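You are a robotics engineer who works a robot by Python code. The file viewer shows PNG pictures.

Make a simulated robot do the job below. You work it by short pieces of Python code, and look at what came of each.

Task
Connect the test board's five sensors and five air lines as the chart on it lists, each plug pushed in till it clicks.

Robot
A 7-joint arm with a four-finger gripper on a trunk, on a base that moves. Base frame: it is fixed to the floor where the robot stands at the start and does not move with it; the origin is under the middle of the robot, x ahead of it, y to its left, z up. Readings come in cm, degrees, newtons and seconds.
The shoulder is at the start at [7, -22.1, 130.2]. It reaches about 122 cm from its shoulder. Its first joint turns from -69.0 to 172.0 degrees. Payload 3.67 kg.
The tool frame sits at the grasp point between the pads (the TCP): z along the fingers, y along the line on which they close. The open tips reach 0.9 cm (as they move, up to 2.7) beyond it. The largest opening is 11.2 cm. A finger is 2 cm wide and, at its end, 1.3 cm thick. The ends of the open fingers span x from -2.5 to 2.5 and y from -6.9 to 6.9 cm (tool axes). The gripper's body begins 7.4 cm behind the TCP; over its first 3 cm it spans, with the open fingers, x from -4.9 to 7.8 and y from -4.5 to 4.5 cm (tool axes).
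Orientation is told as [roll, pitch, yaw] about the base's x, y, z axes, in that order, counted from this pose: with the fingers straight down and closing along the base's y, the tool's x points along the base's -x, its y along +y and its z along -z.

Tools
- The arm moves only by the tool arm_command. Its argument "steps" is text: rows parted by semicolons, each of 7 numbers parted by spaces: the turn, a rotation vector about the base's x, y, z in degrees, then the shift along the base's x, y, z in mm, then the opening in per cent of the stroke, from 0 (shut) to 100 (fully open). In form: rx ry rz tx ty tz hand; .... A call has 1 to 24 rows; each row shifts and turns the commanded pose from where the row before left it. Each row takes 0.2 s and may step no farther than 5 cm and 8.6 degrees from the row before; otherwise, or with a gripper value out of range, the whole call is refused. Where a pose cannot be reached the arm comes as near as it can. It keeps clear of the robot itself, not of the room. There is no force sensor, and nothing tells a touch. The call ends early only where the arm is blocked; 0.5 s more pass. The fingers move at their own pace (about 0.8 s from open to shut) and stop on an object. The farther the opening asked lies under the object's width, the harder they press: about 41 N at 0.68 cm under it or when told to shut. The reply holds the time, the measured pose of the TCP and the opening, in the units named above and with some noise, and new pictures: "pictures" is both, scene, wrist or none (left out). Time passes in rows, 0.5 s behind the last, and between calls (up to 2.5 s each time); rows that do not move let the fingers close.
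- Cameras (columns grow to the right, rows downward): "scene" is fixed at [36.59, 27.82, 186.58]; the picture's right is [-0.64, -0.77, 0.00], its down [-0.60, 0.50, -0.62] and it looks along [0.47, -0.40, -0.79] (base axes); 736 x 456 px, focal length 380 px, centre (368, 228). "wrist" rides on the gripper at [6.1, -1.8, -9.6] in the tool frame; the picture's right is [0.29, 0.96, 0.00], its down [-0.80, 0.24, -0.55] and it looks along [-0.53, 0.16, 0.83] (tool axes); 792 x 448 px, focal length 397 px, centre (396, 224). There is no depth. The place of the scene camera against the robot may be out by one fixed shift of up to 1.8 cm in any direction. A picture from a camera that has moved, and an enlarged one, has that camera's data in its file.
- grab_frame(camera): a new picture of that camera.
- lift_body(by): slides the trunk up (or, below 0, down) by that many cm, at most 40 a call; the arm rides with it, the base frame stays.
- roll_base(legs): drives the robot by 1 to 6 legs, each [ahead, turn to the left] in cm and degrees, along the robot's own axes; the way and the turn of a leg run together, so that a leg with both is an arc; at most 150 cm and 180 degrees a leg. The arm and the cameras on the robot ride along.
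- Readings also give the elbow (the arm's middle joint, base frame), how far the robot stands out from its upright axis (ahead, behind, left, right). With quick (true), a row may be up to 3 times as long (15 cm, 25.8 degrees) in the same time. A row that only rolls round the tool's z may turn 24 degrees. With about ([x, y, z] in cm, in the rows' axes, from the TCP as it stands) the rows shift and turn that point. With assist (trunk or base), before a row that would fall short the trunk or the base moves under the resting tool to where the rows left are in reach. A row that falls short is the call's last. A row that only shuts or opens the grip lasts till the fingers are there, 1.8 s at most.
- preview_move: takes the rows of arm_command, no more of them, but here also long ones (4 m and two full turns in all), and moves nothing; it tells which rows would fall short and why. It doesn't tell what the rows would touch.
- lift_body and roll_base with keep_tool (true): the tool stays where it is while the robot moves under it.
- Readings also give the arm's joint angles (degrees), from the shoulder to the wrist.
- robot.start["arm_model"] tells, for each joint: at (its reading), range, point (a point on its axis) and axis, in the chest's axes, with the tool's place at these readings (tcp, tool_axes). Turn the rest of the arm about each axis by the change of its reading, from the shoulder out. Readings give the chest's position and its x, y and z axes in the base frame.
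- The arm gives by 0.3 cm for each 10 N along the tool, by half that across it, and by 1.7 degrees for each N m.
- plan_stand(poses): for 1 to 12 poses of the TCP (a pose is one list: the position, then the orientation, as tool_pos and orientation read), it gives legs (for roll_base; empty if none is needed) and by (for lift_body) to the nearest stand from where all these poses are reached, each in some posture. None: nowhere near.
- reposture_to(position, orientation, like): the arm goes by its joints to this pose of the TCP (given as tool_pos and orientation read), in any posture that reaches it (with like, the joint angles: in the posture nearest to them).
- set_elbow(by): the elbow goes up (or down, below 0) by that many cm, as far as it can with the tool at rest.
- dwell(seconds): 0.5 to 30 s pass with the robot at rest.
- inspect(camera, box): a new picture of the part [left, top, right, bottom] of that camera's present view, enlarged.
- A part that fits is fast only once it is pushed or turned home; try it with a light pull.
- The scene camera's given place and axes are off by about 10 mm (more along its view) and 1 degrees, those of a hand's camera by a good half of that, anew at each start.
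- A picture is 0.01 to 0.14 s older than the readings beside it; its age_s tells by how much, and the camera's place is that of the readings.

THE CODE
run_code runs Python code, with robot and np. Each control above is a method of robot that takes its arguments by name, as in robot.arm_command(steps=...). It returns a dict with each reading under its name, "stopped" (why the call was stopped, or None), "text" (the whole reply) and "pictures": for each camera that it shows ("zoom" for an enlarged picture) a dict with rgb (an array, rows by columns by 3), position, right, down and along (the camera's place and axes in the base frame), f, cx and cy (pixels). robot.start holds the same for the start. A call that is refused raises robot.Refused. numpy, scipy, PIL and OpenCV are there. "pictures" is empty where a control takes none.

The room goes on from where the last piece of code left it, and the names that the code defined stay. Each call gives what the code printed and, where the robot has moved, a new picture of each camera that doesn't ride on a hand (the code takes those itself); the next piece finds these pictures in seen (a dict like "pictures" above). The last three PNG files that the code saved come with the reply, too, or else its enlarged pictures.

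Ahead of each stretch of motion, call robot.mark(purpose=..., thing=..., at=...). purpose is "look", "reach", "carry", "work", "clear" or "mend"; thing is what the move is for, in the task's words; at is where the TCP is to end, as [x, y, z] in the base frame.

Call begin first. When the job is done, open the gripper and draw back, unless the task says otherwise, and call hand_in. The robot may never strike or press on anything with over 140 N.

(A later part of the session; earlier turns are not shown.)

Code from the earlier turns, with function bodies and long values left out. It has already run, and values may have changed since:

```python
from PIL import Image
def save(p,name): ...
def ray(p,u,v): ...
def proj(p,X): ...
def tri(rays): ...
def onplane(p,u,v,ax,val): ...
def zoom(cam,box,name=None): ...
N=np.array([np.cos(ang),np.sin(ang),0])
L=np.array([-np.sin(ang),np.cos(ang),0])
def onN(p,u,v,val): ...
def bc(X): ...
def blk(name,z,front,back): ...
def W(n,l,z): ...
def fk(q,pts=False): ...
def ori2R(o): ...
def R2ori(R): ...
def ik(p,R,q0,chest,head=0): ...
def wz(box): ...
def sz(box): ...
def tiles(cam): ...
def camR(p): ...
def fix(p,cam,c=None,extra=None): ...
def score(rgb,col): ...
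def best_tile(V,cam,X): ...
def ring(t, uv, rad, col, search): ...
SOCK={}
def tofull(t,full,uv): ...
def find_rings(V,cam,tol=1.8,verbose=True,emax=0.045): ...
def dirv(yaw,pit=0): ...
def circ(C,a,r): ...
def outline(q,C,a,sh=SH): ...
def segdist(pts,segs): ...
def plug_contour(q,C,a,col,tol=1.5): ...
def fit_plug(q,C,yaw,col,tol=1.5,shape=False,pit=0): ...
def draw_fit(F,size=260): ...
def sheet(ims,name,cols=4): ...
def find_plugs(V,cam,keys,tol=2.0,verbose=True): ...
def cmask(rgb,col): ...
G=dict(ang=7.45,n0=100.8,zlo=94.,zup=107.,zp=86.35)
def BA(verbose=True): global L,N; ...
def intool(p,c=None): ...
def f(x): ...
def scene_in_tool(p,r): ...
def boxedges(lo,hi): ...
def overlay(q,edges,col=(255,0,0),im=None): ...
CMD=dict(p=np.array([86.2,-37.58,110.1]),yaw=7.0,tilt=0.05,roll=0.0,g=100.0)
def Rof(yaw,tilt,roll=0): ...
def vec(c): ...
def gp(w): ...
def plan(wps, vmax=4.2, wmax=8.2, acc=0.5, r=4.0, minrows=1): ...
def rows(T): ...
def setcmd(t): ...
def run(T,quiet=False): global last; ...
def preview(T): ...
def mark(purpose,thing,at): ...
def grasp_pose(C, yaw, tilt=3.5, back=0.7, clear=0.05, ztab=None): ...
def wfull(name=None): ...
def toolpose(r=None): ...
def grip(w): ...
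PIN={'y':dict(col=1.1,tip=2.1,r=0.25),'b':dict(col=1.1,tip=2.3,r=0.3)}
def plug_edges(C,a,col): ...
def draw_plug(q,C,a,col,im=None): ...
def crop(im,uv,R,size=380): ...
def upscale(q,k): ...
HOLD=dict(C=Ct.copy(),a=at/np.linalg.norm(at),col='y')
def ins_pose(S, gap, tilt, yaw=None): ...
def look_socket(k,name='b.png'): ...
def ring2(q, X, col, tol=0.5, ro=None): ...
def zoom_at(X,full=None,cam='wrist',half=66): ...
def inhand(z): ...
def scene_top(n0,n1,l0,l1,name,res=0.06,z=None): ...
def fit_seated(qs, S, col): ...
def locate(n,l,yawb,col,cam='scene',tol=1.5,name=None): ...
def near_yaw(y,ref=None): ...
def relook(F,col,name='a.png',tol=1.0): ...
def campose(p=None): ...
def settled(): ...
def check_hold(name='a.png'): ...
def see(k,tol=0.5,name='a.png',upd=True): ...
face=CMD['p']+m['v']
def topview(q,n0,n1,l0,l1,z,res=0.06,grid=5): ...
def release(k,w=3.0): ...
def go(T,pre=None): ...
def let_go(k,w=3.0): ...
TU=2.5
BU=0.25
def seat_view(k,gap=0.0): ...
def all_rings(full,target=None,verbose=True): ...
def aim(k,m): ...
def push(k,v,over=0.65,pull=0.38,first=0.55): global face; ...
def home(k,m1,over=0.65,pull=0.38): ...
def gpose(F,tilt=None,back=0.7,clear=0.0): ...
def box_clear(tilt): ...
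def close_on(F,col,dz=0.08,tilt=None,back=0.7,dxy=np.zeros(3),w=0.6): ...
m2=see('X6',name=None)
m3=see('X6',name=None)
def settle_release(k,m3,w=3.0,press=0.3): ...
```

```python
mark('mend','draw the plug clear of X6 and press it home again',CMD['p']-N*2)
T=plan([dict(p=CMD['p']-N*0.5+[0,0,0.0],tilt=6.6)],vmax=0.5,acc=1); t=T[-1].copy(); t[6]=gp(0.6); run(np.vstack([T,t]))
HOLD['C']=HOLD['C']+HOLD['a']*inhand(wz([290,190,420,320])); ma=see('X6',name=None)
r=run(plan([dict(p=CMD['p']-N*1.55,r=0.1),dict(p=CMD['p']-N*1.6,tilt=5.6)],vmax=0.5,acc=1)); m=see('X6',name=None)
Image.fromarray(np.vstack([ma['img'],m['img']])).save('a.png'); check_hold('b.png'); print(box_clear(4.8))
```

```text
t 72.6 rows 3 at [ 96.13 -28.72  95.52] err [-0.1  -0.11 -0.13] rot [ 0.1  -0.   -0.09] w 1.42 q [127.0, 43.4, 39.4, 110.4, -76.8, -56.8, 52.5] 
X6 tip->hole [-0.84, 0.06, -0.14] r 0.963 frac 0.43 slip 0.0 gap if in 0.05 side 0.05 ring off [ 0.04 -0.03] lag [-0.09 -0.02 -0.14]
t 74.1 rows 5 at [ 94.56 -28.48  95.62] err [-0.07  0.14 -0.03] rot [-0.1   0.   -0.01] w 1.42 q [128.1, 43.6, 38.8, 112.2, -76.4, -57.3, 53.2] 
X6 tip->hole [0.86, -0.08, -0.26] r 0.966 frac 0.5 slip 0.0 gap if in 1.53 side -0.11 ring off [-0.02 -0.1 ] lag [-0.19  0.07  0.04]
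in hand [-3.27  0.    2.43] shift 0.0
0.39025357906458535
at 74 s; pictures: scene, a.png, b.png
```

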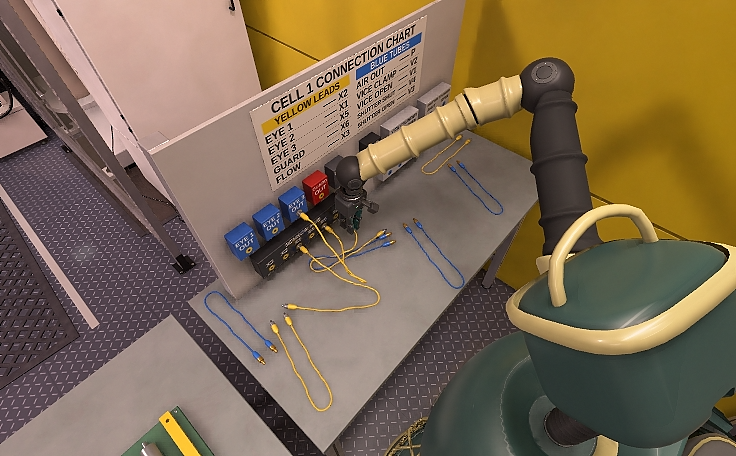

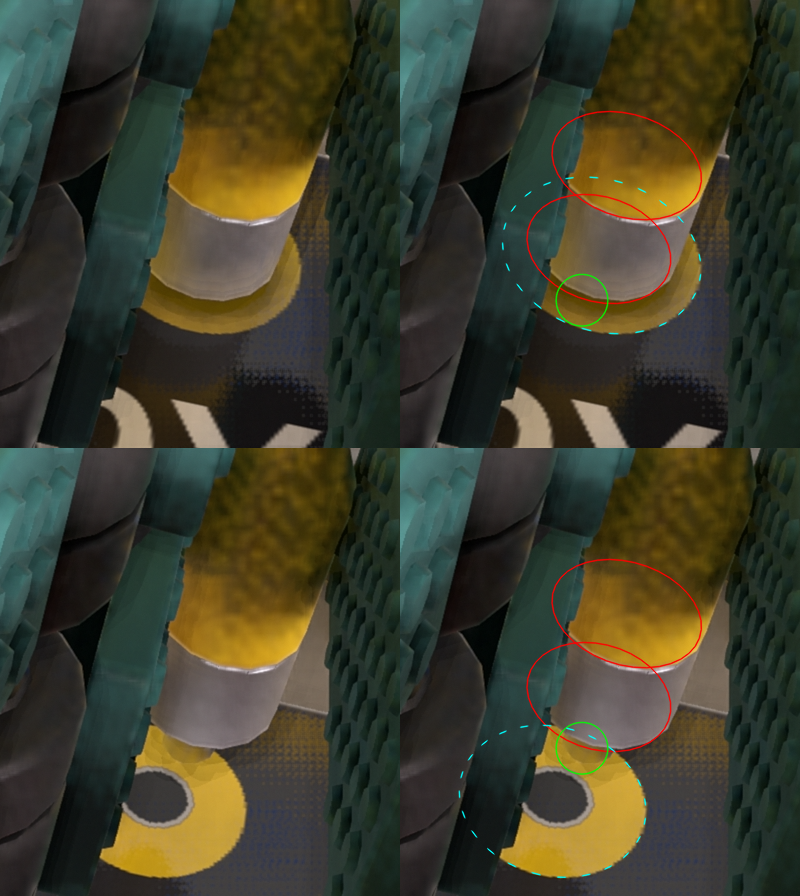

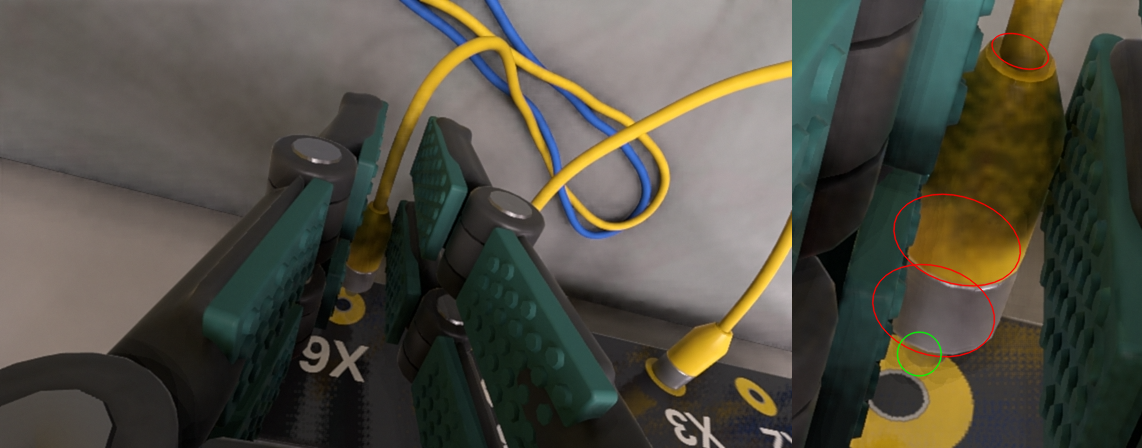

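```python
th=np.radians(6.0); HOLD['a']=np.array([-np.cos(th),0,np.sin(th)]); HOLD['C'][2]=2.54; check_hold('b.png')
m=see('X6',name=None); v=aim('X6',m); v=(v+m['v'])/2
tip=HOLD['C']+HOLD['a']*2.1; dtilt=(Rof(CMD['yaw'],CMD['tilt'])-Rof(CMD['yaw'],6.3))@tip
face=CMD['p']+v+dtilt
run(plan([dict(p=face-N*0.3,tilt=6.3,r=0.1),dict(p=face+N*0.55)],vmax=0.45,acc=1),True); m1=see('X6',name=None); prof=[(0.55,m1['gap'],m1['sh'])]
assert m1['gap']<0.85
for s_ in (0.9,1.1,1.25,1.4,1.55,1.7):
    run(plan([dict(p=face+N*s_)],vmax=0.8,acc=1),True); m2=see('X6',name=None); prof.append((s_,m2['gap'],m2['sh']))
for s_,g_,sh in prof: print(s_,'depth',round(1-g_,2),'lag',round(s_-(1-g_)+sh,2))
Image.fromarray(m2['img']).save('a.png')
```

```text
in hand [-3.35  0.    2.55] shift 0.08
X6 tip->hole [0.77, -0.08, -0.08] r 0.966 frac 0.5 slip 0.0 gap if in 1.68 side -0.09 ring off [-0.02 -0.1 ] lag [-0.19  0.07  0.04]
['X2 r0.964 f1.00', 'X3 r0.964 f0.72', 'X6 r0.966 f0.49']
aim [ 0.74 -0.09 -0.05] d [ 0.07  0.03 -0.01 -0.06 -0.03  0.01] cal [ 0.38  0.17  0.64  0.92 -0.12 -0.28] {'ang': 7.92, 'n0': 100.93, 'zlo': 93.41, 'zup': 106.4, 'zp': 85.68}
X6 tip->hole [-0.39, 0.03, 0.13] r 0.97 frac 0.42 slip 0.03 gap if in 0.76 side 0.05 ring off [-0.03 -0.11] lag [-0.42  0.   -0.11]
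X6 tip->hole [-0.64, 0.03, 0.18] r 0.955 frac 0.41 slip 0.03 gap if in 0.56 side 0.05 ring off [ 0.06 -0.05] lag [-0.38  0.1  -0.21]
X6 tip->hole [-0.68, 0.03, 0.14] r 0.964 frac 0.42 slip 0.03 gap if in 0.48 side 0.05 ring off [-0.06 -0.04] lag [-0.61 -0.05 -0.06]
X6 tip->hole [-1.0, 0.03, 0.15] r 0.961 frac 0.43 slip 0.03 gap if in 0.17 side 0.05 ring off [-0.02  0.03] lag [-0.42  0.   -0.04]
X6 tip->hole [-1.07, 0.03, 0.14] r 0.968 frac 0.42 slip 0.03 gap if in 0.08 side 0.05 ring off [ 0.02 -0.19] lag [-0.55  0.04 -0.19]
X6 tip->hole [-1.1, 0.02, 0.16] r 0.971 frac 0.42 slip 0.03 gap if in 0.08 side 0.04 ring off [ 0.02 -0.2 ] lag [-0.7   0.04 -0.19]
X6 tip->hole [-1.08, 0.02, 0.14] r 0.973 frac 0.41 slip 0.03 gap if in 0.07 side 0.04 ring off [ 0.07 -0.25] lag [-0.87  0.07 -0.19]
0.55 depth 0.24 lag 0.34
0.9 depth 0.44 lag 0.49
1.1 depth 0.52 lag 0.61
1.25 depth 0.83 lag 0.45
1.4 depth 0.92 lag 0.51
1.55 depth 0.92 lag 0.66
1.7 depth 0.93 lag 0.8
at 78 s; pictures: scene, b.png, a.png
```

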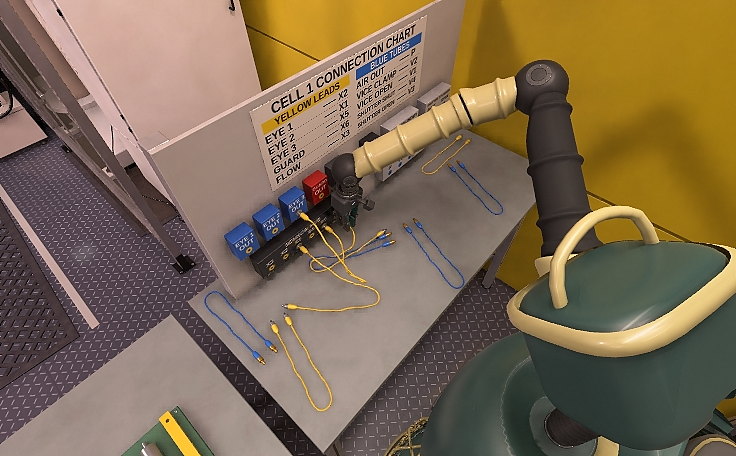

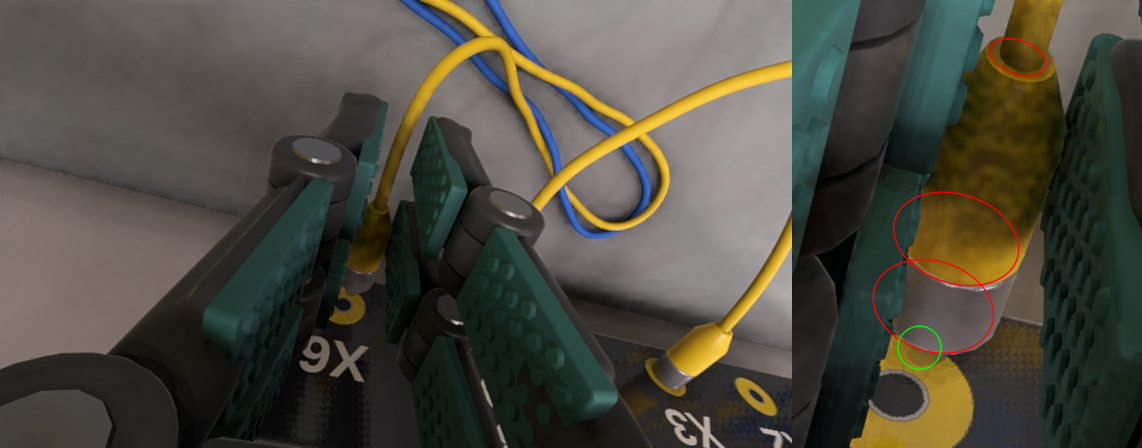

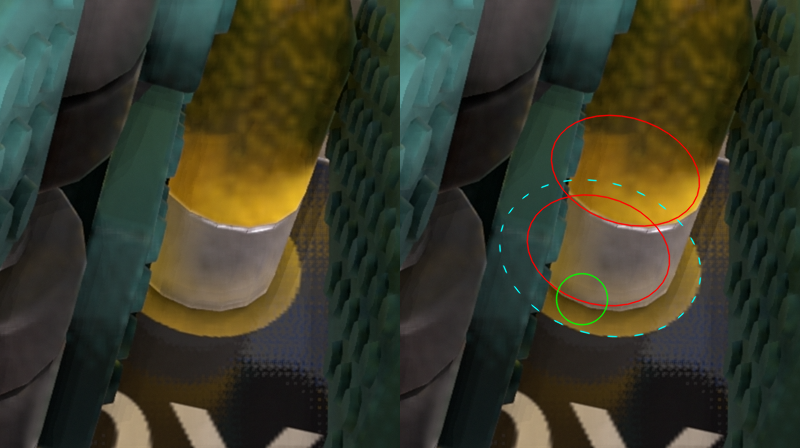

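```python
mark('work','light pull on the plug in X6',face+N*0.8)
run(plan([dict(p=face+N*0.80)],vmax=0.5,acc=1)); m3=see('X6',name='c.png'); assert m3['gap']-m2['gap']<0.08
let_go('X6'); m6r=see('X6',name=None)
F1=locate(89.47,-38.26,-96,'y'); a_=dirv(F1['yaw'])
ztouch=gpose(F1,2.5)[2]+0.15
front=F1['C']+a_*(2.45+2.5+0.1); front[2]=ztouch
mark('reach','yellow plug, by its pin, to draw it away from the blue one',front)
T=plan([dict(p=CMD['p']+[0,0,4.5]-N*3,r=3),dict(p=front+[0,0,7],yaw=F1['yaw']+10,tilt=2.5,g=gp(1.5),r=3),dict(p=front+[0,0,2],yaw=F1['yaw'],g=gp(0.95))]); preview(T); r=run(T)
full=wfull('a.png'); zz=zoom_at(F1['C'],full,half=110); save(zz,'b.png'); e=settled()
```

```text
t 78.3 rows 3 at [ 96.32 -28.68  95.42] err [ 0.17  0.04 -0.1 ] rot [ 0.1  -0.3  -0.09] w 1.42 q [127.3, 43.2, 39.0, 110.4, -76.6, -56.4, 52.3] 
X6 tip->hole [-1.04, 0.04, 0.12] r 0.961 frac 0.43 slip 0.03 gap if in 0.09 side 0.05 ring off [-0.07 -0.09] lag [ 0.06 -0.05 -0.18]
t 79.0 rows 1 at [ 95.97 -28.83  95.4 ] err [-0.18 -0.1  -0.12] rot [-0.2   0.1  -0.03] w 2.95 q [127.3, 43.0, 38.9, 110.6, -76.6, -56.7, 52.4] 
X6 tip->hole [-1.17, 0.16, 0.23] r 0.952 frac 0.71 slip 0.44 gap if in 0.09 side 0.19 ring off [-0.06  0.16] lag [-0.13 -0.15 -0.09]
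scene C [ 89.45 -38.29] dir -96.1 R 0.651 err 0.017
15 every row is in reach
t 82.9 rows 15 at [ 88.81 -43.26  89.78] err [-0.1   0.05 -0.02] rot [ 0.01  0.1  -0.12] w 0.95 q [135.0, 51.1, 21.5, 113.0, -75.5, -55.4, 136.3] 
settled err [-0.11 -0.01  0.02] rot [-0.1  -0.01 -0.01]
at 83 s; pictures: scene, c.png, a.png, b.png
```

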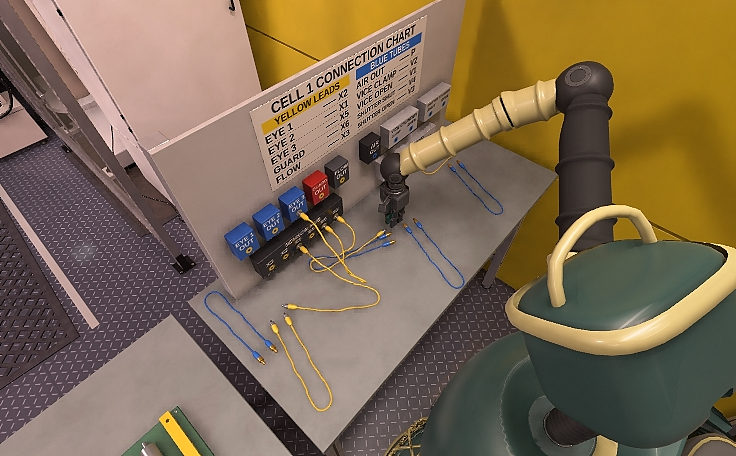

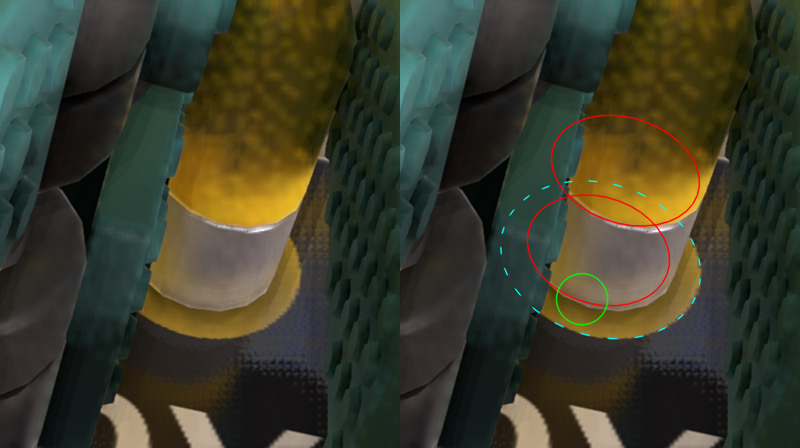

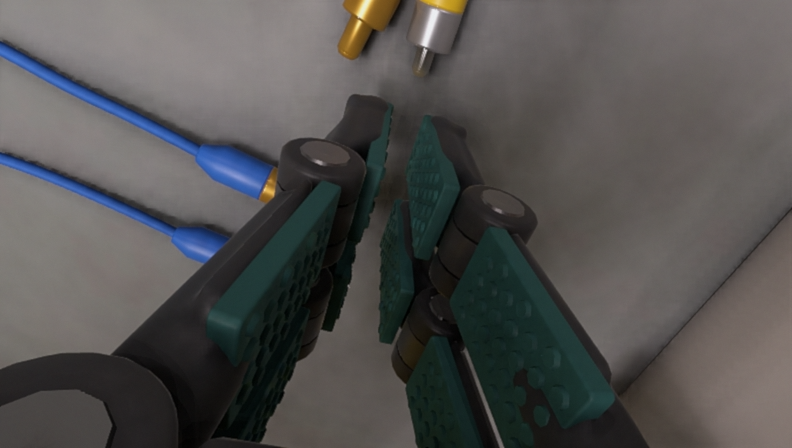

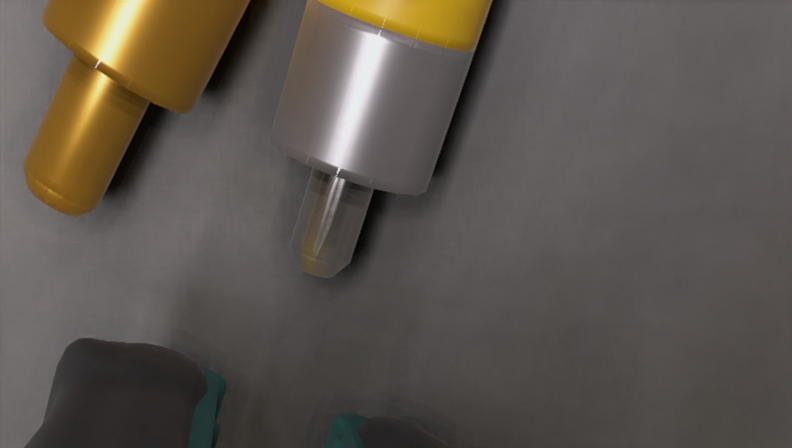

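```python
q=fix(zz,'wrist'); t,Rt=campose(full)
ytip=onplane(q,319,268,2,G['zp']); ybase=onplane(q,341,180,2,G['zp']); btip=onplane(q,57,197,2,G['zp'])
print(bc(ytip),bc(ybase),bc(btip),Rt.T@(ytip-t),Rt.T@(ybase-t),Rt.T@(btip-t),'pred base',bc(F1['C']+a_*1.1))
side=np.cross([0,0,1],a_); lat=((ytip+ybase)/2-F1['C'])@side; print(lat)
pin=F1['C']+a_*(1.25+2.5-0.1)+side*(lat+0.1); pin[2]=ztouch
T=plan([dict(p=pin+a_*0.35+[0,0,0.7],r=0.4),dict(p=pin)],vmax=1.0,acc=0.7); t_=T[-1].copy(); t_[6]=0; run(np.vstack([T,t_]))
wfull('a.png')
```

```text
[ 89.28 -40.32  85.68] [ 89.3  -39.58  85.68] [ 86.95 -40.18  85.68] [3.21 0.15 3.99] [3.94 0.1  3.96] [ 3.1  -2.18  4.  ] pred base [ 89.34 -39.38  85.68]
0.016093994564798802
t 84.4 rows 5 at [ 89.26 -41.84  87.69] err [ 0.08  0.08 -0.11] rot [ 0.01  0.1  -0.12] w 0.52 q [132.2, 48.9, 21.9, 112.7, -76.0, -52.9, 138.2]
at 84 s; pictures: scene, a.png
```

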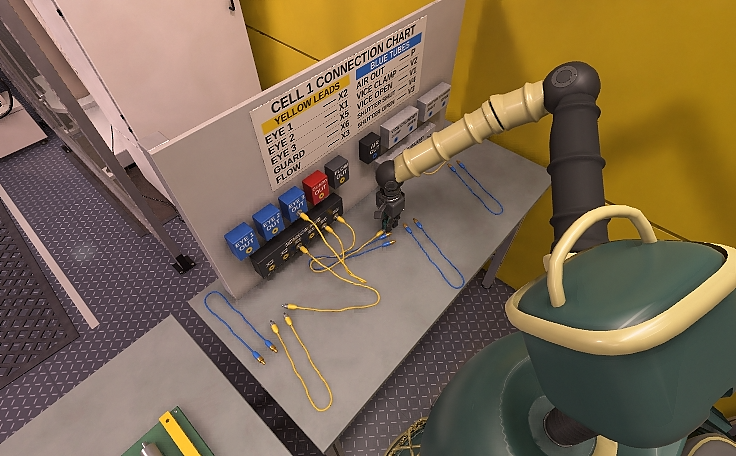

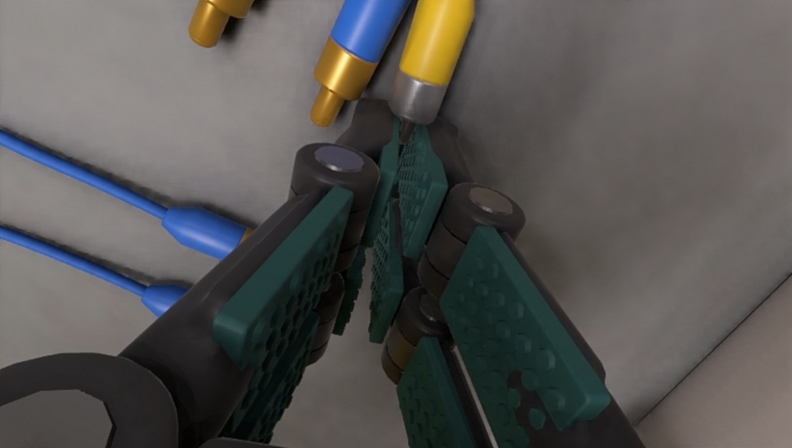

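```python
d=N*3.2-L*6.5; tgt=CMD['p']+d; mark('carry','yellow plug to a clear spot',tgt)
T=plan([dict(p=CMD['p']+N*1.5-L*1.5+[0,0,0.3],r=1.5),dict(p=tgt+[0,0,0.1])],vmax=2.2,acc=0.6); t_=T[-1].copy(); t_[6]=gp(3.0); run(np.vstack([T,t_]))
F1=dict(C=F1['C']+d,yaw=F1['yaw']); g=gpose(F1,TU,BU); mark('reach','free plug of the X6 lead',g)
r=run(plan([dict(p=g+[0,0,0.4])],vmax=2.2,acc=0.6)); F=relook(F1,'y'); e=settled()
```

```text
t 85.9 rows 6 at [ 92.36 -48.45  87.87] err [-0.02 -0.03 -0.03] rot [-0.01 -0.1  -0.01] w 3.0 q [131.4, 52.3, 22.0, 105.4, -73.9, -55.4, 128.8] 
t 87.4 rows 5 at [ 92.82 -41.86  87.84] err [-0.14  0.1  -0.21] rot [-0.1   0.01 -0.01] w 3.0 q [129.6, 46.9, 24.2, 107.7, -73.2, -53.4, 135.4] 
Traceback (most recent call last):
  File "code64", line 5, in <module>
    r=run(plan([dict(p=g+[0,0,0.4])],vmax=2.2,acc=0.6)); F=relook(F1,'y'); e=settled()
                                                           ~~~~~~^^^^^^^^
  File "code41", line 10, in relook
    print('wrist C',bc(F2['C'])[:2],'moved',bc(F2['C']-F['C'])[:2],'dir',round(F2['yaw']-G['ang'],1),'R',round(F2['x'][3],3),'err',round(F2['err'],3))
                       ~~^^^^^
TypeError: 'NoneType' object is not subscriptable
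at 87 s; pictures: scene, 407_zoom.png
```

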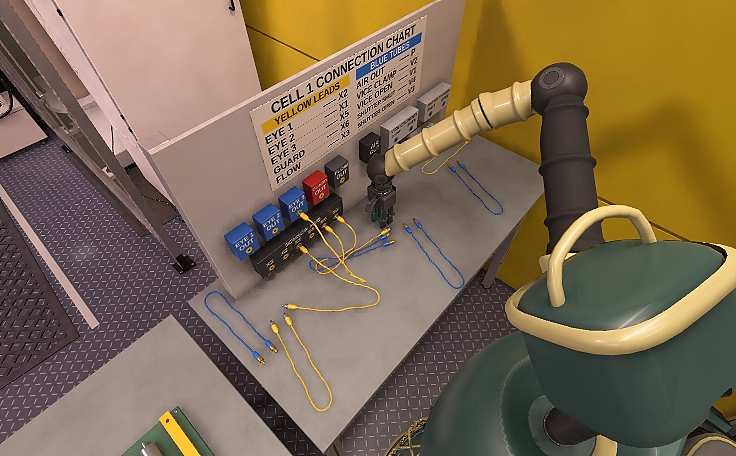

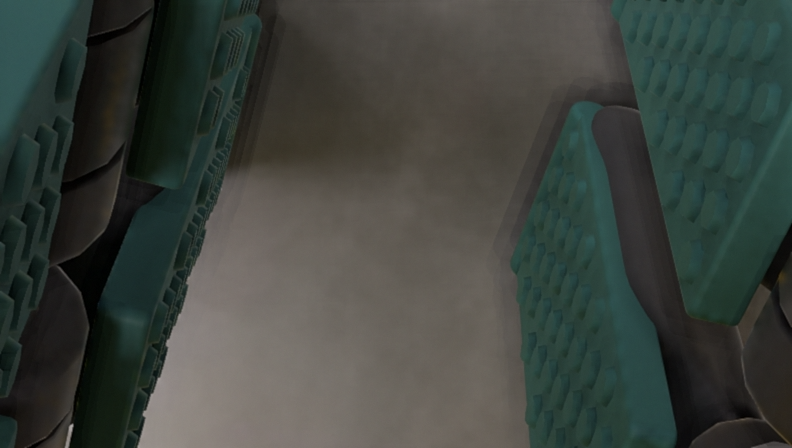

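```python
wfull('a.png'); scene_top(78,102,-52,-20,'b.png',res=0.04)
```

```text
at 87 s; pictures: a.png, b.png
```

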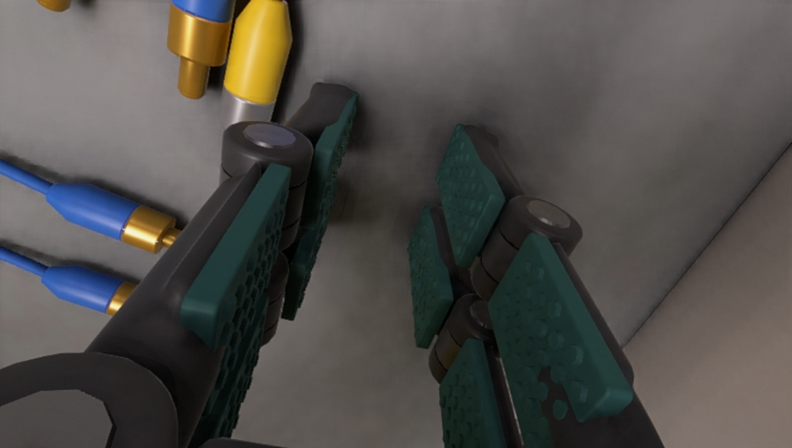

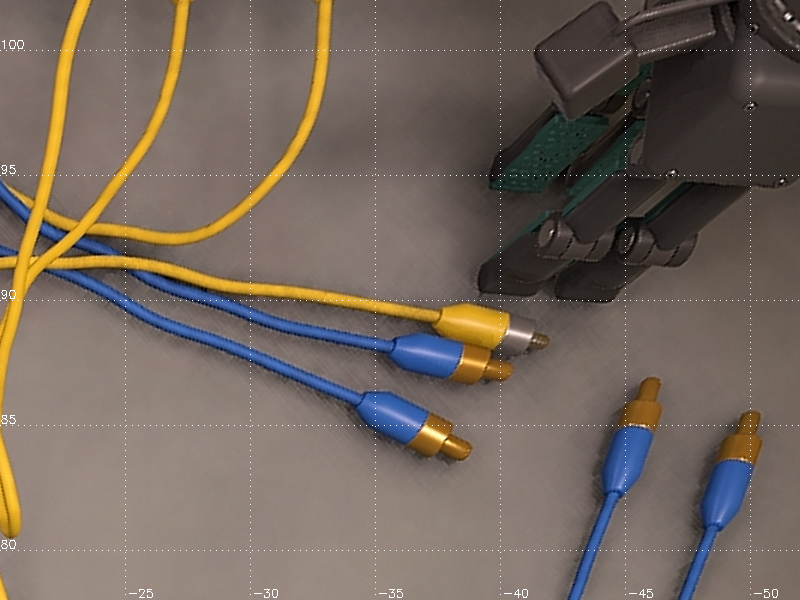

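```python
F1=locate(88.7,-40.0,-102,'y',cam='wrist',name='a.png'); F1s=locate(88.7,-40.0,-102,'y'); F2=locate(87.5,-38.2,-100,'b'); F3=locate(84.6,-45.1,-18,'b')
q=fix(wfull(),'wrist'); bt=onplane(q,191,91,2,G['zp']); a_=dirv(F1['yaw']); side=np.cross([0,0,1],a_); print(bc(bt),'blue tip s,u',(bt-F1['C'])@a_,(bt-F1['C'])@side)
```

```text
wrist C [ 88.44 -39.87] dir -103.2 R 0.651 err 0.022
scene C [ 87.9 -39.7] dir -121.5 R 1.089 err 0.233
scene C [ 87.5 -37.9] dir -103.2 R 0.663 err 0.014
scene C [ 84.47 -45.18] dir -18.5 R 0.666 err 0.01
[ 86.83 -40.14  85.68] blue tip s,u 0.6309273740499304 -1.5055497859369995
at 87 s; pictures: a.png
```

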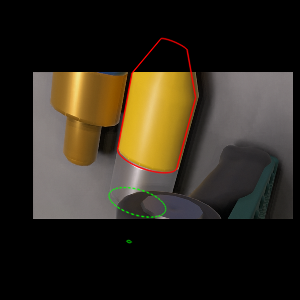

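```python
def rear_pose(C,yaw,s,tilt,clear=0.06):
    # rear corner of the rear pads 's' ahead of the collar line, 'clear' above the table
    R=Rof(yaw,tilt); P=C+dirv(yaw)*s; P[2]=G['zp']-0.7+clear; return P-R@np.array([2.5,0,2.68])
y_=F1['yaw']; p1=rear_pose(F1['C'],y_,1.05,22,0.15); p2=rear_pose(F1['C'],y_,-0.15,22,0.12)
mark('mend','pinch the yellow plug by its collar',p2)
T=plan([dict(p=CMD['p']+[0,0,3.2],r=1.5),dict(p=p1+[0,0,2.5],yaw=y_,tilt=22,g=gp(2.0),r=1.0),dict(p=p1+[0,0,1.5])],vmax=2.0,acc=0.6); preview(T); run(T)
full=wfull('a.png'); t,Rt=campose(full); print(Rt.T@(F1['C']-t)); settled(); F=relook(F1,'y','b.png')
```

```text
6 every row is in reach
t 89.0 rows 6 at [ 87.89 -42.31  90.06] err [-0.02 -0.14  0.01] rot [ 0.29 -0.07  0.08] w 1.99 q [133.7, 36.9, 18.3, 114.4, -79.6, -61.8, 155.1] 
[3.88 0.06 3.23]
settled err [-0.06 -0.03  0.07] rot [0.28 0.   0.15]
wrist C [ 88.61 -39.83] moved [0.16 0.04] dir -104.7 R 0.667 err 0.021
at 89 s; pictures: scene, a.png, b.png
```

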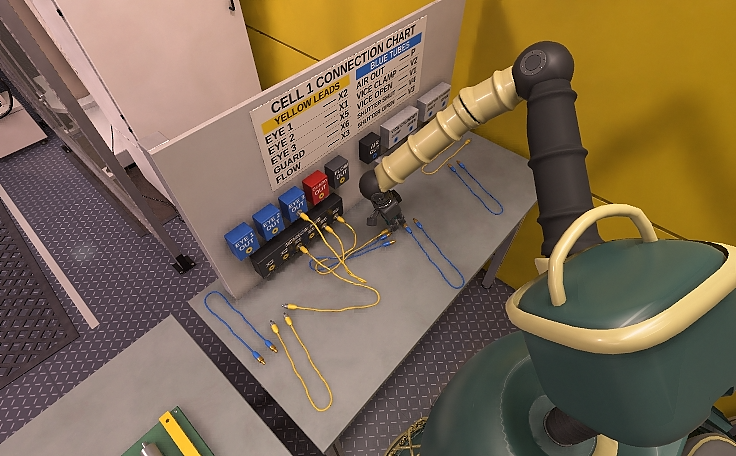

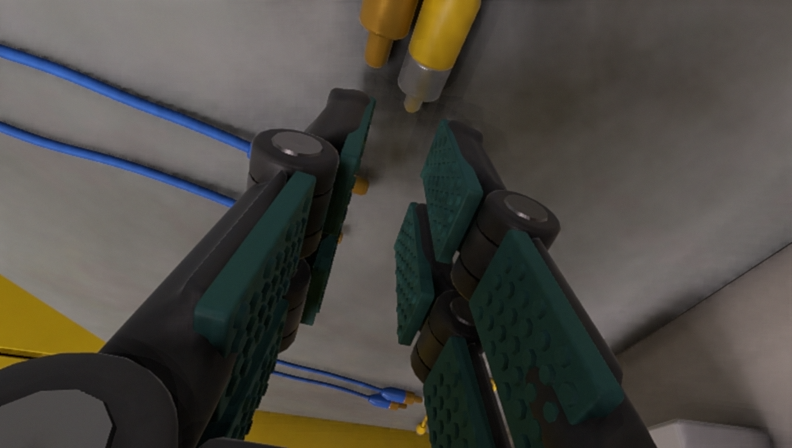

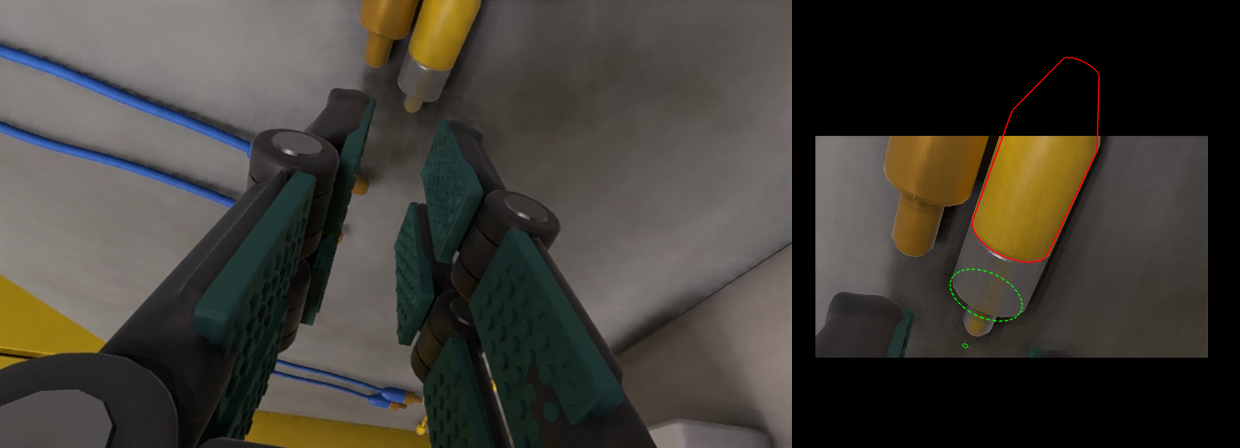

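```python
dl=N*0.12
T=plan([dict(p=p1+dl+a_*0.1,r=0.5),dict(p=p2+dl)],vmax=1.2,acc=0.7); t_=T[-1].copy(); t_[6]=gp(0.6); run(np.vstack([T,t_]))
wfull('a.png'); assert 1.25<last['grip_width']<1.55
t,Rt=campose(); Ct=Rt.T@(F['C']-t); Ct[1]=0
Cn=W(91.8,-46.5,G['zp']); yn=G['ang']-85; tgt=Cn-Rof(yn,22)@Ct; tgt[2]=CMD['p'][2]+0.1
mark('carry','yellow plug to a clear spot',tgt)
run(plan([dict(p=CMD['p']+a_*2.0+N*0.6+[0,0,0.7],yaw=y_+6,r=2),dict(p=tgt+[0,0,0.5]+L*1.0,yaw=yn,r=1),dict(p=tgt)],vmax=2.0,acc=0.6)); wfull('b.png')
```

```text
t 90.5 rows 5 at [ 88.27 -40.94  88.62] err [-0.03  0.06  0.1 ] rot [0.24 0.14 0.11] w 1.37 q [131.4, 35.5, 19.2, 113.8, -79.9, -60.9, 156.7] 
t 92.1 rows 6 at [ 91.82 -47.49  88.55] err [-0.08  0.14 -0.07] rot [ 0.09  0.1  -0.06] w 1.37 q [132.8, 40.2, 16.3, 110.7, -87.7, -57.5, 136.7]
at 92 s; pictures: scene, a.png, b.png
```

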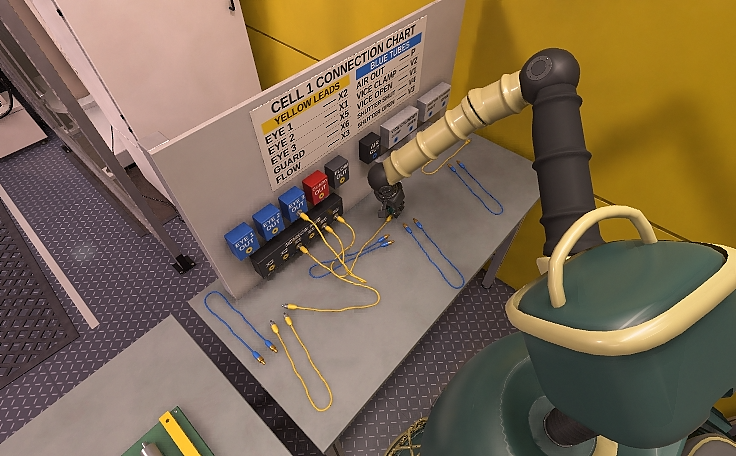

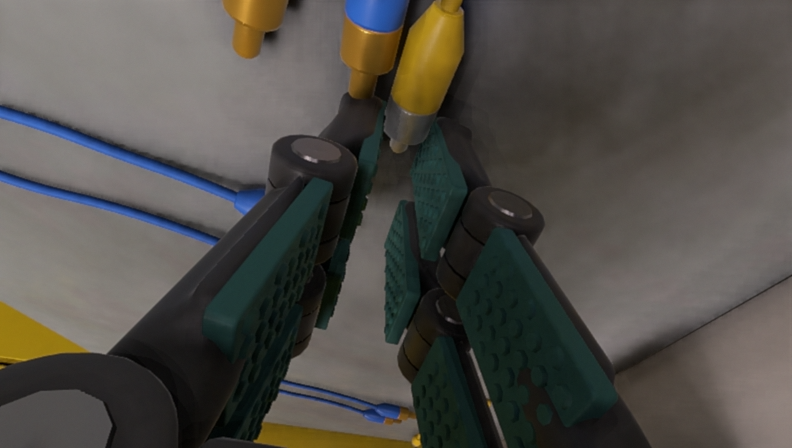

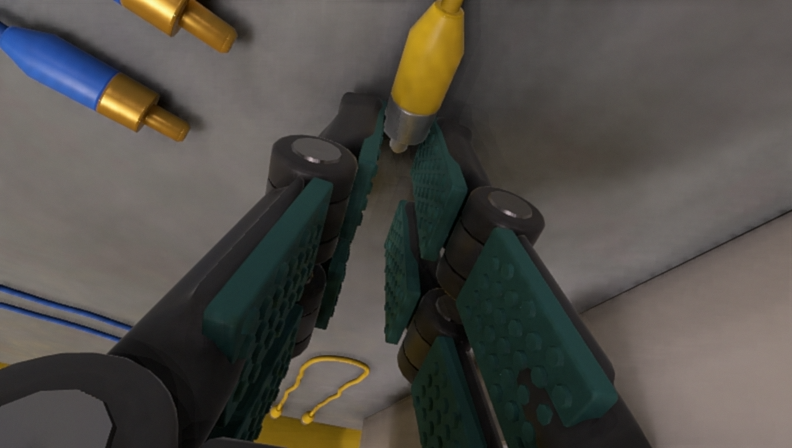

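```python
grip(3.0); F1=locate(91.8,-46.5,-85,'y',cam='wrist',name='c.png')
g=gpose(F1,TU,BU); mark('reach','free plug of the X6 lead',g)
run(plan([dict(p=(CMD['p']+g)/2+[0,0,1.6],tilt=12,r=2),dict(p=g+[0,0,1.5],tilt=TU,yaw=near_yaw(F1['yaw']))],vmax=2.2,acc=0.6)); F=relook(F1,'y'); e=settled(); scene_top(70,106,-55,5,'b.png')
```

```text
t 92.6 rows 1 at [ 91.81 -47.53  88.52] err [-0.08  0.1  -0.1 ] rot [ 0.09  0.1  -0.06] w 2.96 q [132.8, 40.3, 16.3, 110.7, -87.7, -57.5, 136.6] 
Traceback (most recent call last):
  File "code69", line 2, in <module>
    grip(3.0); F1=locate(91.8,-46.5,-85,'y',cam='wrist',name='c.png')
                  ~~~~~~^^^^^^^^^^^^^^^^^^^^^^^^^^^^^^^^^^^^^^^^^^^^^
  File "code40", line 16, in locate
    print(cam,'C',bc(F['C'])[:2],'dir',round(F['yaw']-G['ang'],1),'R',round(F['x'][3],3),'err',round(F['err'],3))
                     ~^^^^^
TypeError: 'NoneType' object is not subscriptable
at 93 s; pictures: scene, 435_zoom.png
```

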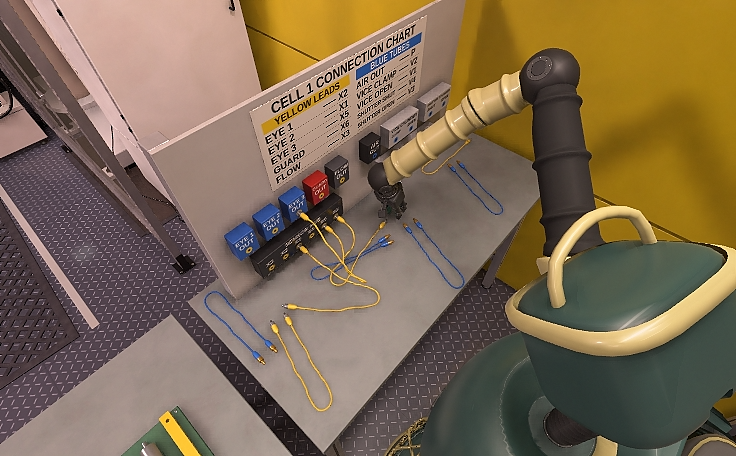

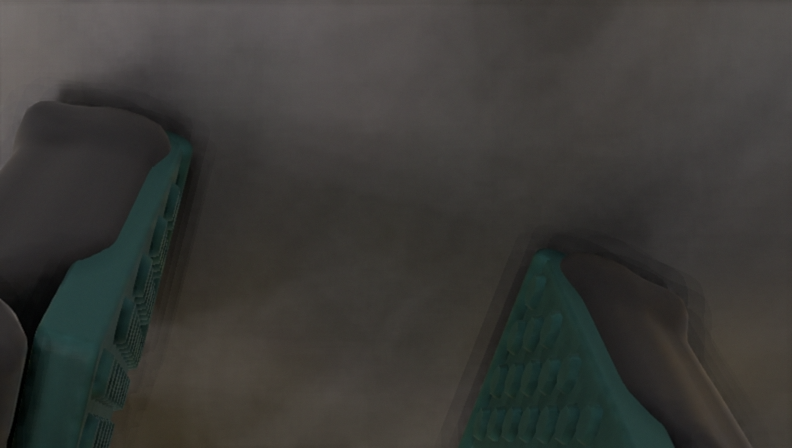

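```python
scene_top(70,106,-55,-5,'a.png',res=0.05); save(sz([290,200,410,300]),'b.png'); save(sz([315,235,375,295]),'c.png')
```

```text
at 93 s; pictures: a.png, b.png, c.png
```

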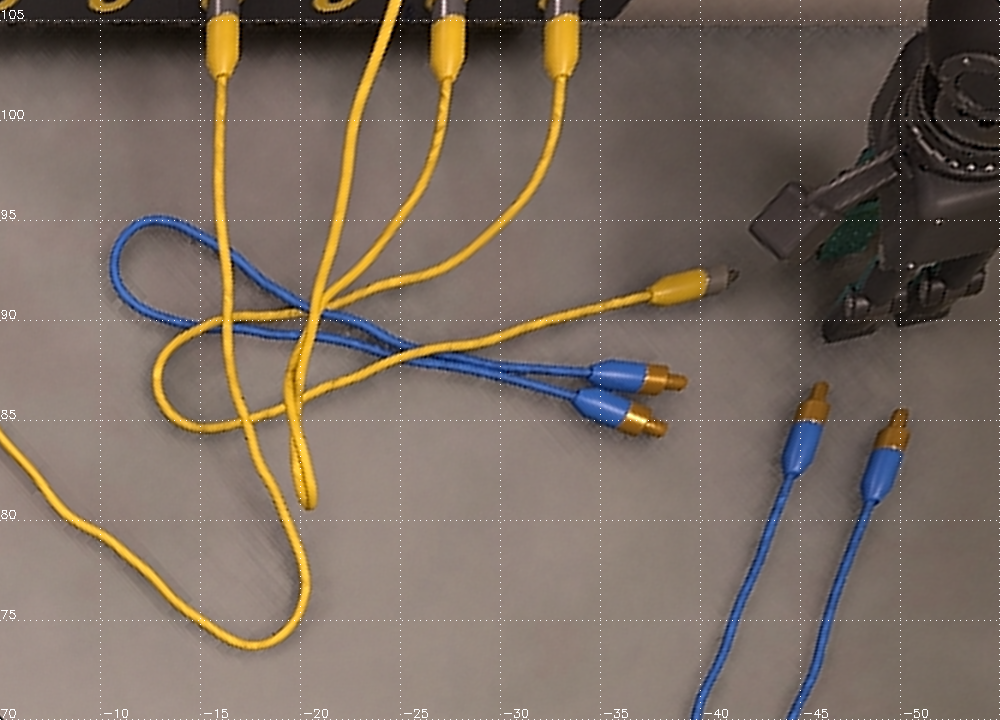

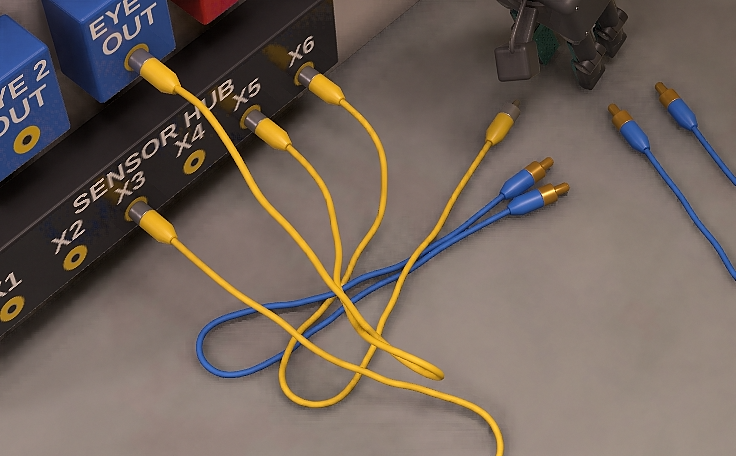

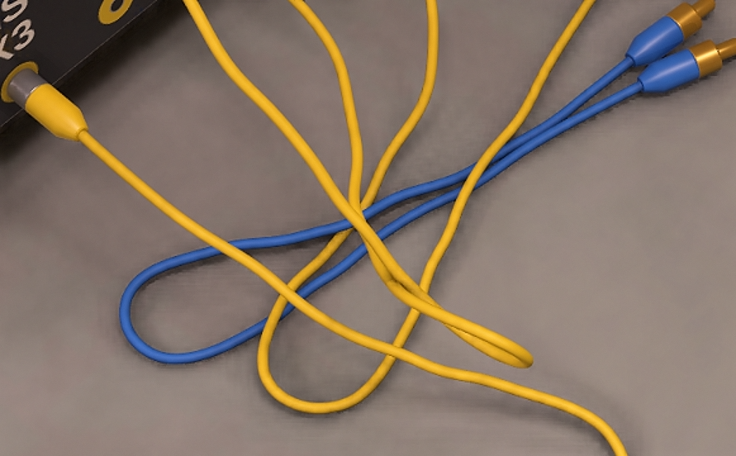

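```python
F1=locate(91.8,-40.0,-76,'y')
g=gpose(F1,TU,BU); mark('reach','free plug of the X6 lead',g)
run(plan([dict(p=CMD['p']+[0,0,3.2]+L*3,tilt=16,r=3),dict(p=g+[0,0,2.5],tilt=TU,yaw=near_yaw(F1['yaw']),g=gp(2.4))],vmax=2.6,acc=0.6)); F=relook(F1,'y'); e=settled()
```

```text
scene C [ 91.69 -39.69] dir -77.2 R 0.665 err 0.01
t 94.4 rows 6 at [ 90.85 -36.85  90.04] err [-0.22  0.08 -0.11] rot [ 0.02 -0.1  -0.17] w 2.41 q [131.4, 45.1, 26.1, 112.9, -74.4, -53.5, 123.3] 
wrist C [ 91.72 -39.6 ] moved [0.03 0.1 ] dir -77.0 R 0.682 err 0.005
settled err [-0.11  0.12 -0.19] rot [ 0.09 -0.16 -0.14]
at 94 s; pictures: scene, a.png
```

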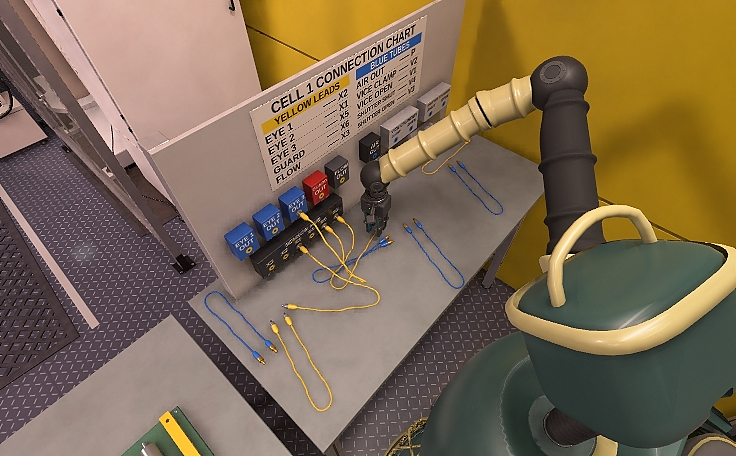

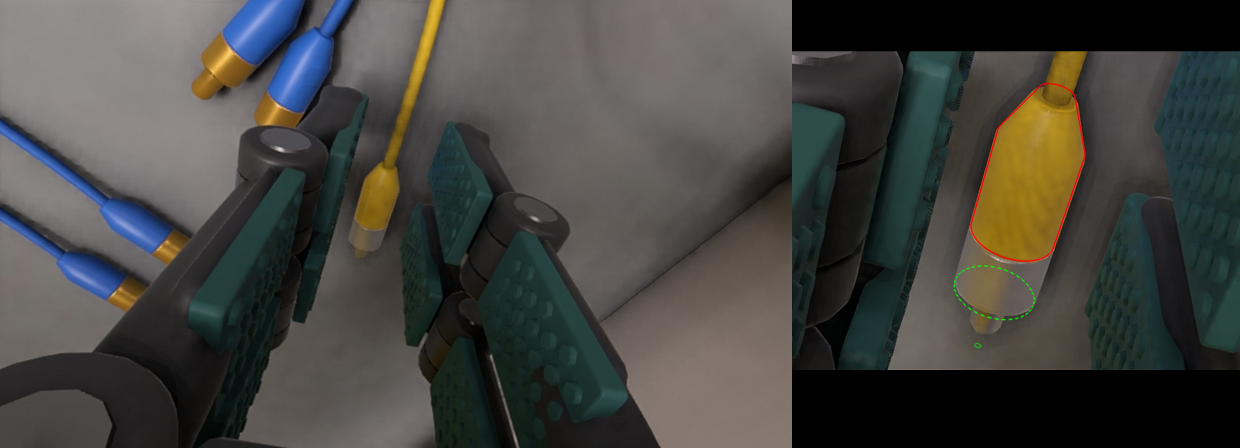

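```python
def home(k,m1,over=0.68,pull=0.2):
    Lp=PIN[HOLD['col']]['tip']-1.1
    run(plan([dict(p=face+N*(Lp+over))],vmax=0.4,acc=1)); m2=see(k,name=None)
    if m2['gap']>0.18:
        Image.fromarray(np.hstack([m1['img'][:,400:],m2['img']])).save('a.png'); print('NOT HOME'); m2['ok']=False; return m2
    run(plan([dict(p=face+N*(Lp-m2['sh']-max(0,m2['gap'])*0.5-pull))],vmax=0.55,acc=1)); m3=see(k,name=None)
    Image.fromarray(np.hstack([m1['img'][:,400:],m2['img'][:,400:],m3['img'][:,:400]])).save('a.png')
    m3['ok']=m3['gap']-m2['gap']<0.07; print('HOLDS' if m3['ok'] else 'MOVED',round(m3['gap']-m2['gap'],3)); return m3
close_on(F,'y',tilt=TU,back=BU,dxy=N*0.12); check_hold('c.png'); assert 1.25<last['grip_width']<1.5
pre=ins_pose(SOCK['GUARD'],0.6,TU+0.5)+[0,0,0.15]; mark('carry','yellow lead plug to GUARD',pre)
T=plan([dict(p=CMD['p']+[0,0,10]-N*1.5,yaw=CMD['yaw']+25,r=6),dict(p=pre-N*5-L*1.5,yaw=G['ang']-5,tilt=TU+0.5,r=3),dict(p=pre,yaw=G['ang'])],vmax=3.5,acc=0.45); preview(T); r=run(T)
m=see('GUARD'); v=aim('GUARD',m); wfull('b.png')
```

```text
t 95.9 rows 4 at [ 91.07 -36.78  87.76] err [-0.13  0.05  0.03] rot [0.19 0.05 0.16] w 1.4 q [128.8, 44.6, 26.1, 112.1, -75.7, -51.7, 123.4] 
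in-hand z measured 2.24 if tips on table 2.25
in hand [-2.95  0.    2.25] shift 0.21
12 every row is in reach
t 98.8 rows 12 at [ 95.02 -24.08 108.71] err [-0.14  0.08  0.08] rot [ 0.1  -0.1   0.08] w 1.4 q [134.3, 40.7, 45.8, 108.5, -64.1, -68.5, 49.7] 
GUARD tip->hole [0.76, -0.03, -0.2] r 0.962 frac 0.55 slip 0.01 gap if in 1.54 side -0.05 ring off [ 0.07 -0.07] lag [-0.19  0.07 -0.02]
['X1 r0.963 f1.00', 'X2 r0.963 f1.00', 'X3 r0.974 f0.19 (no)', 'X5 r0.972 f0.12 (no)', 'X6 r0.931 f0.19 (no)', 'EYE2 r0.961 f1.00', 'GUARD r0.960 f0.54', 'FLOW r0.961 f1.00']
aim [ 0.71 -0.04 -0.15] d [ 0.04 -0.03  0.01 -0.02 -0.02 -0.02] cal [ 0.37  0.17  0.63  0.93 -0.1  -0.3 ] {'ang': 7.94, 'n0': 100.89, 'zlo': 93.42, 'zup': 106.4, 'zp': 85.69}
at 99 s; pictures: scene, c.png, a.png, b.png
```

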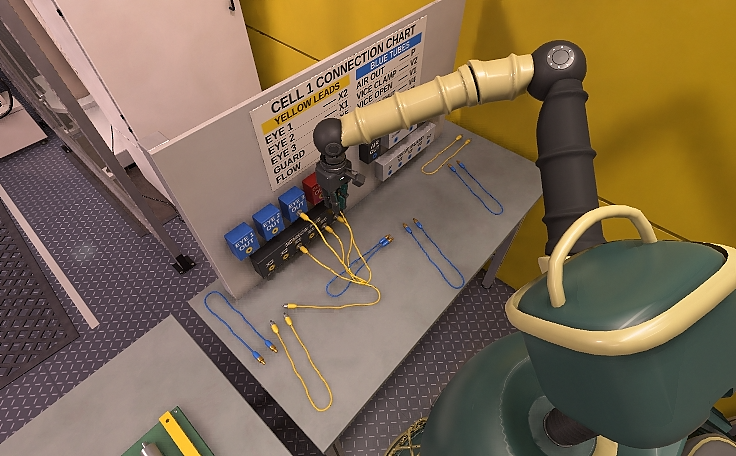

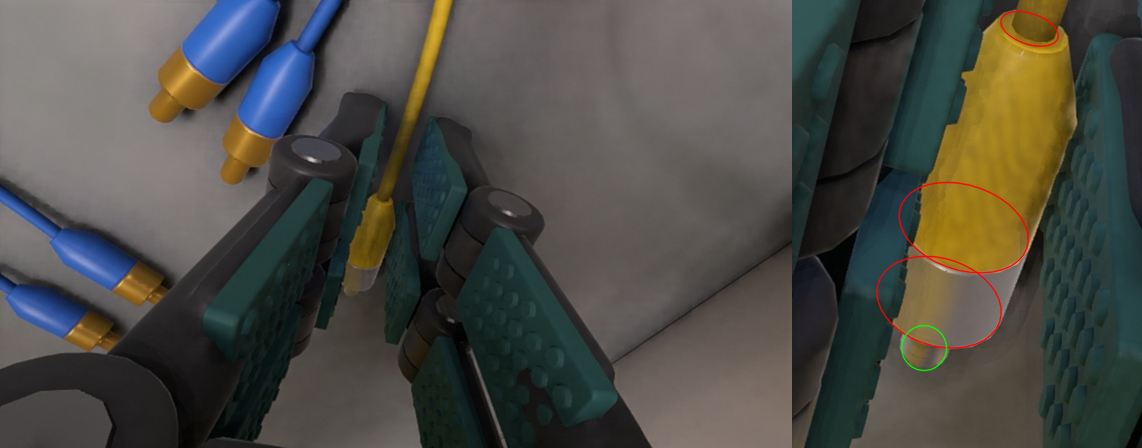

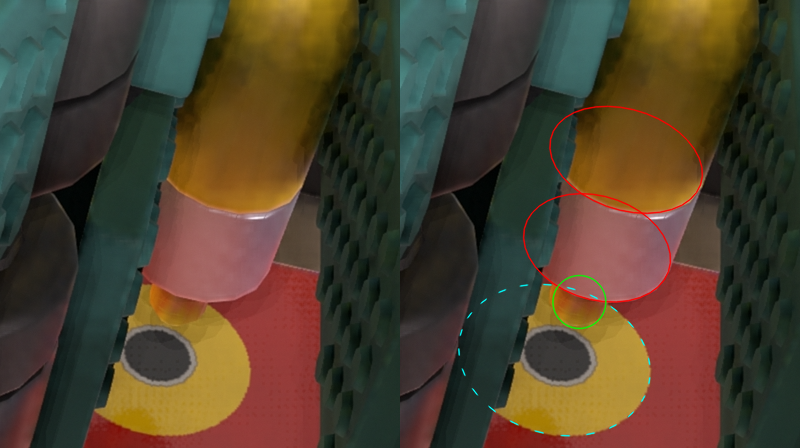

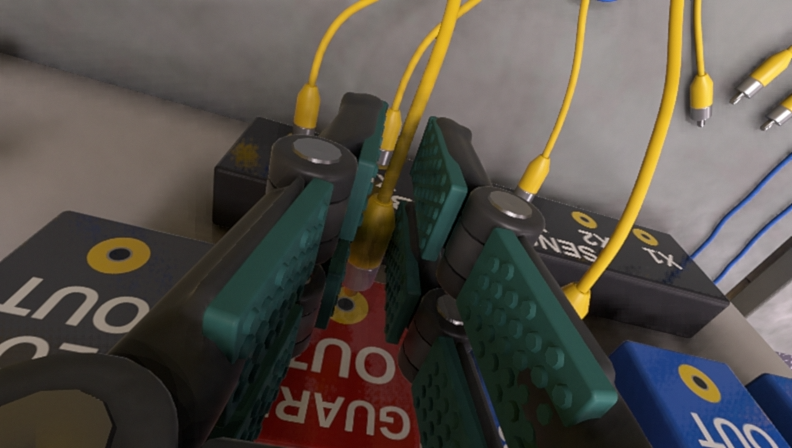

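```python
m=push('GUARD',(v+m['v'])/2,over=0.68,pull=0.2)
scene_top(62,106,-45,20,'b.png',res=0.07); F1=locate(91.3,0,27,'y')
```

```text
t 99.8 rows 4 at [ 96.01 -24.09 108.43] err [-0.43  0.13 -0.02] rot [ 0.2  -0.1   0.19] w 1.4 q [133.6, 40.0, 45.7, 106.9, -63.7, -68.4, 48.6] 
GUARD tip->hole [-0.33, -0.02, 0.07] r 0.952 frac 0.41 slip 0.02 gap if in 0.75 side -0.01 ring off [-0.07  0.01] lag [-0.34 -0.02 -0.11]
t 100.9 rows 4 at [ 96.67 -24.28 108.44] err [-0.9  -0.06 -0.01] rot [-0.    0.4   0.18] w 1.37 q [133.0, 39.4, 45.7, 105.4, -63.0, -68.7, 47.6] 
GUARD tip->hole [-1.04, -0.01, 0.11] r 0.961 frac 0.43 slip 0.02 gap if in 0.07 side 0.01 ring off [-0.01 -0.16] lag [-0.81  0.01 -0.2 ]
t 101.7 rows 3 at [ 96.63 -24.27 108.39] err [-0.   -0.05 -0.06] rot [ 0.1  -0.4   0.08] w 1.37 q [133.1, 40.0, 46.2, 106.3, -64.2, -68.5, 48.8] 
GUARD tip->hole [-1.0, 0.0, 0.08] r 0.957 frac 0.42 slip 0.02 gap if in 0.08 side 0.01 ring off [-0.08  0.05] lag [ 0.07 -0.05 -0.05]
HOLDS 0.01
scene C [92.13  0.36] dir 40.3 R 0.669 err 0.008
at 102 s; pictures: scene, a.png, b.png
```

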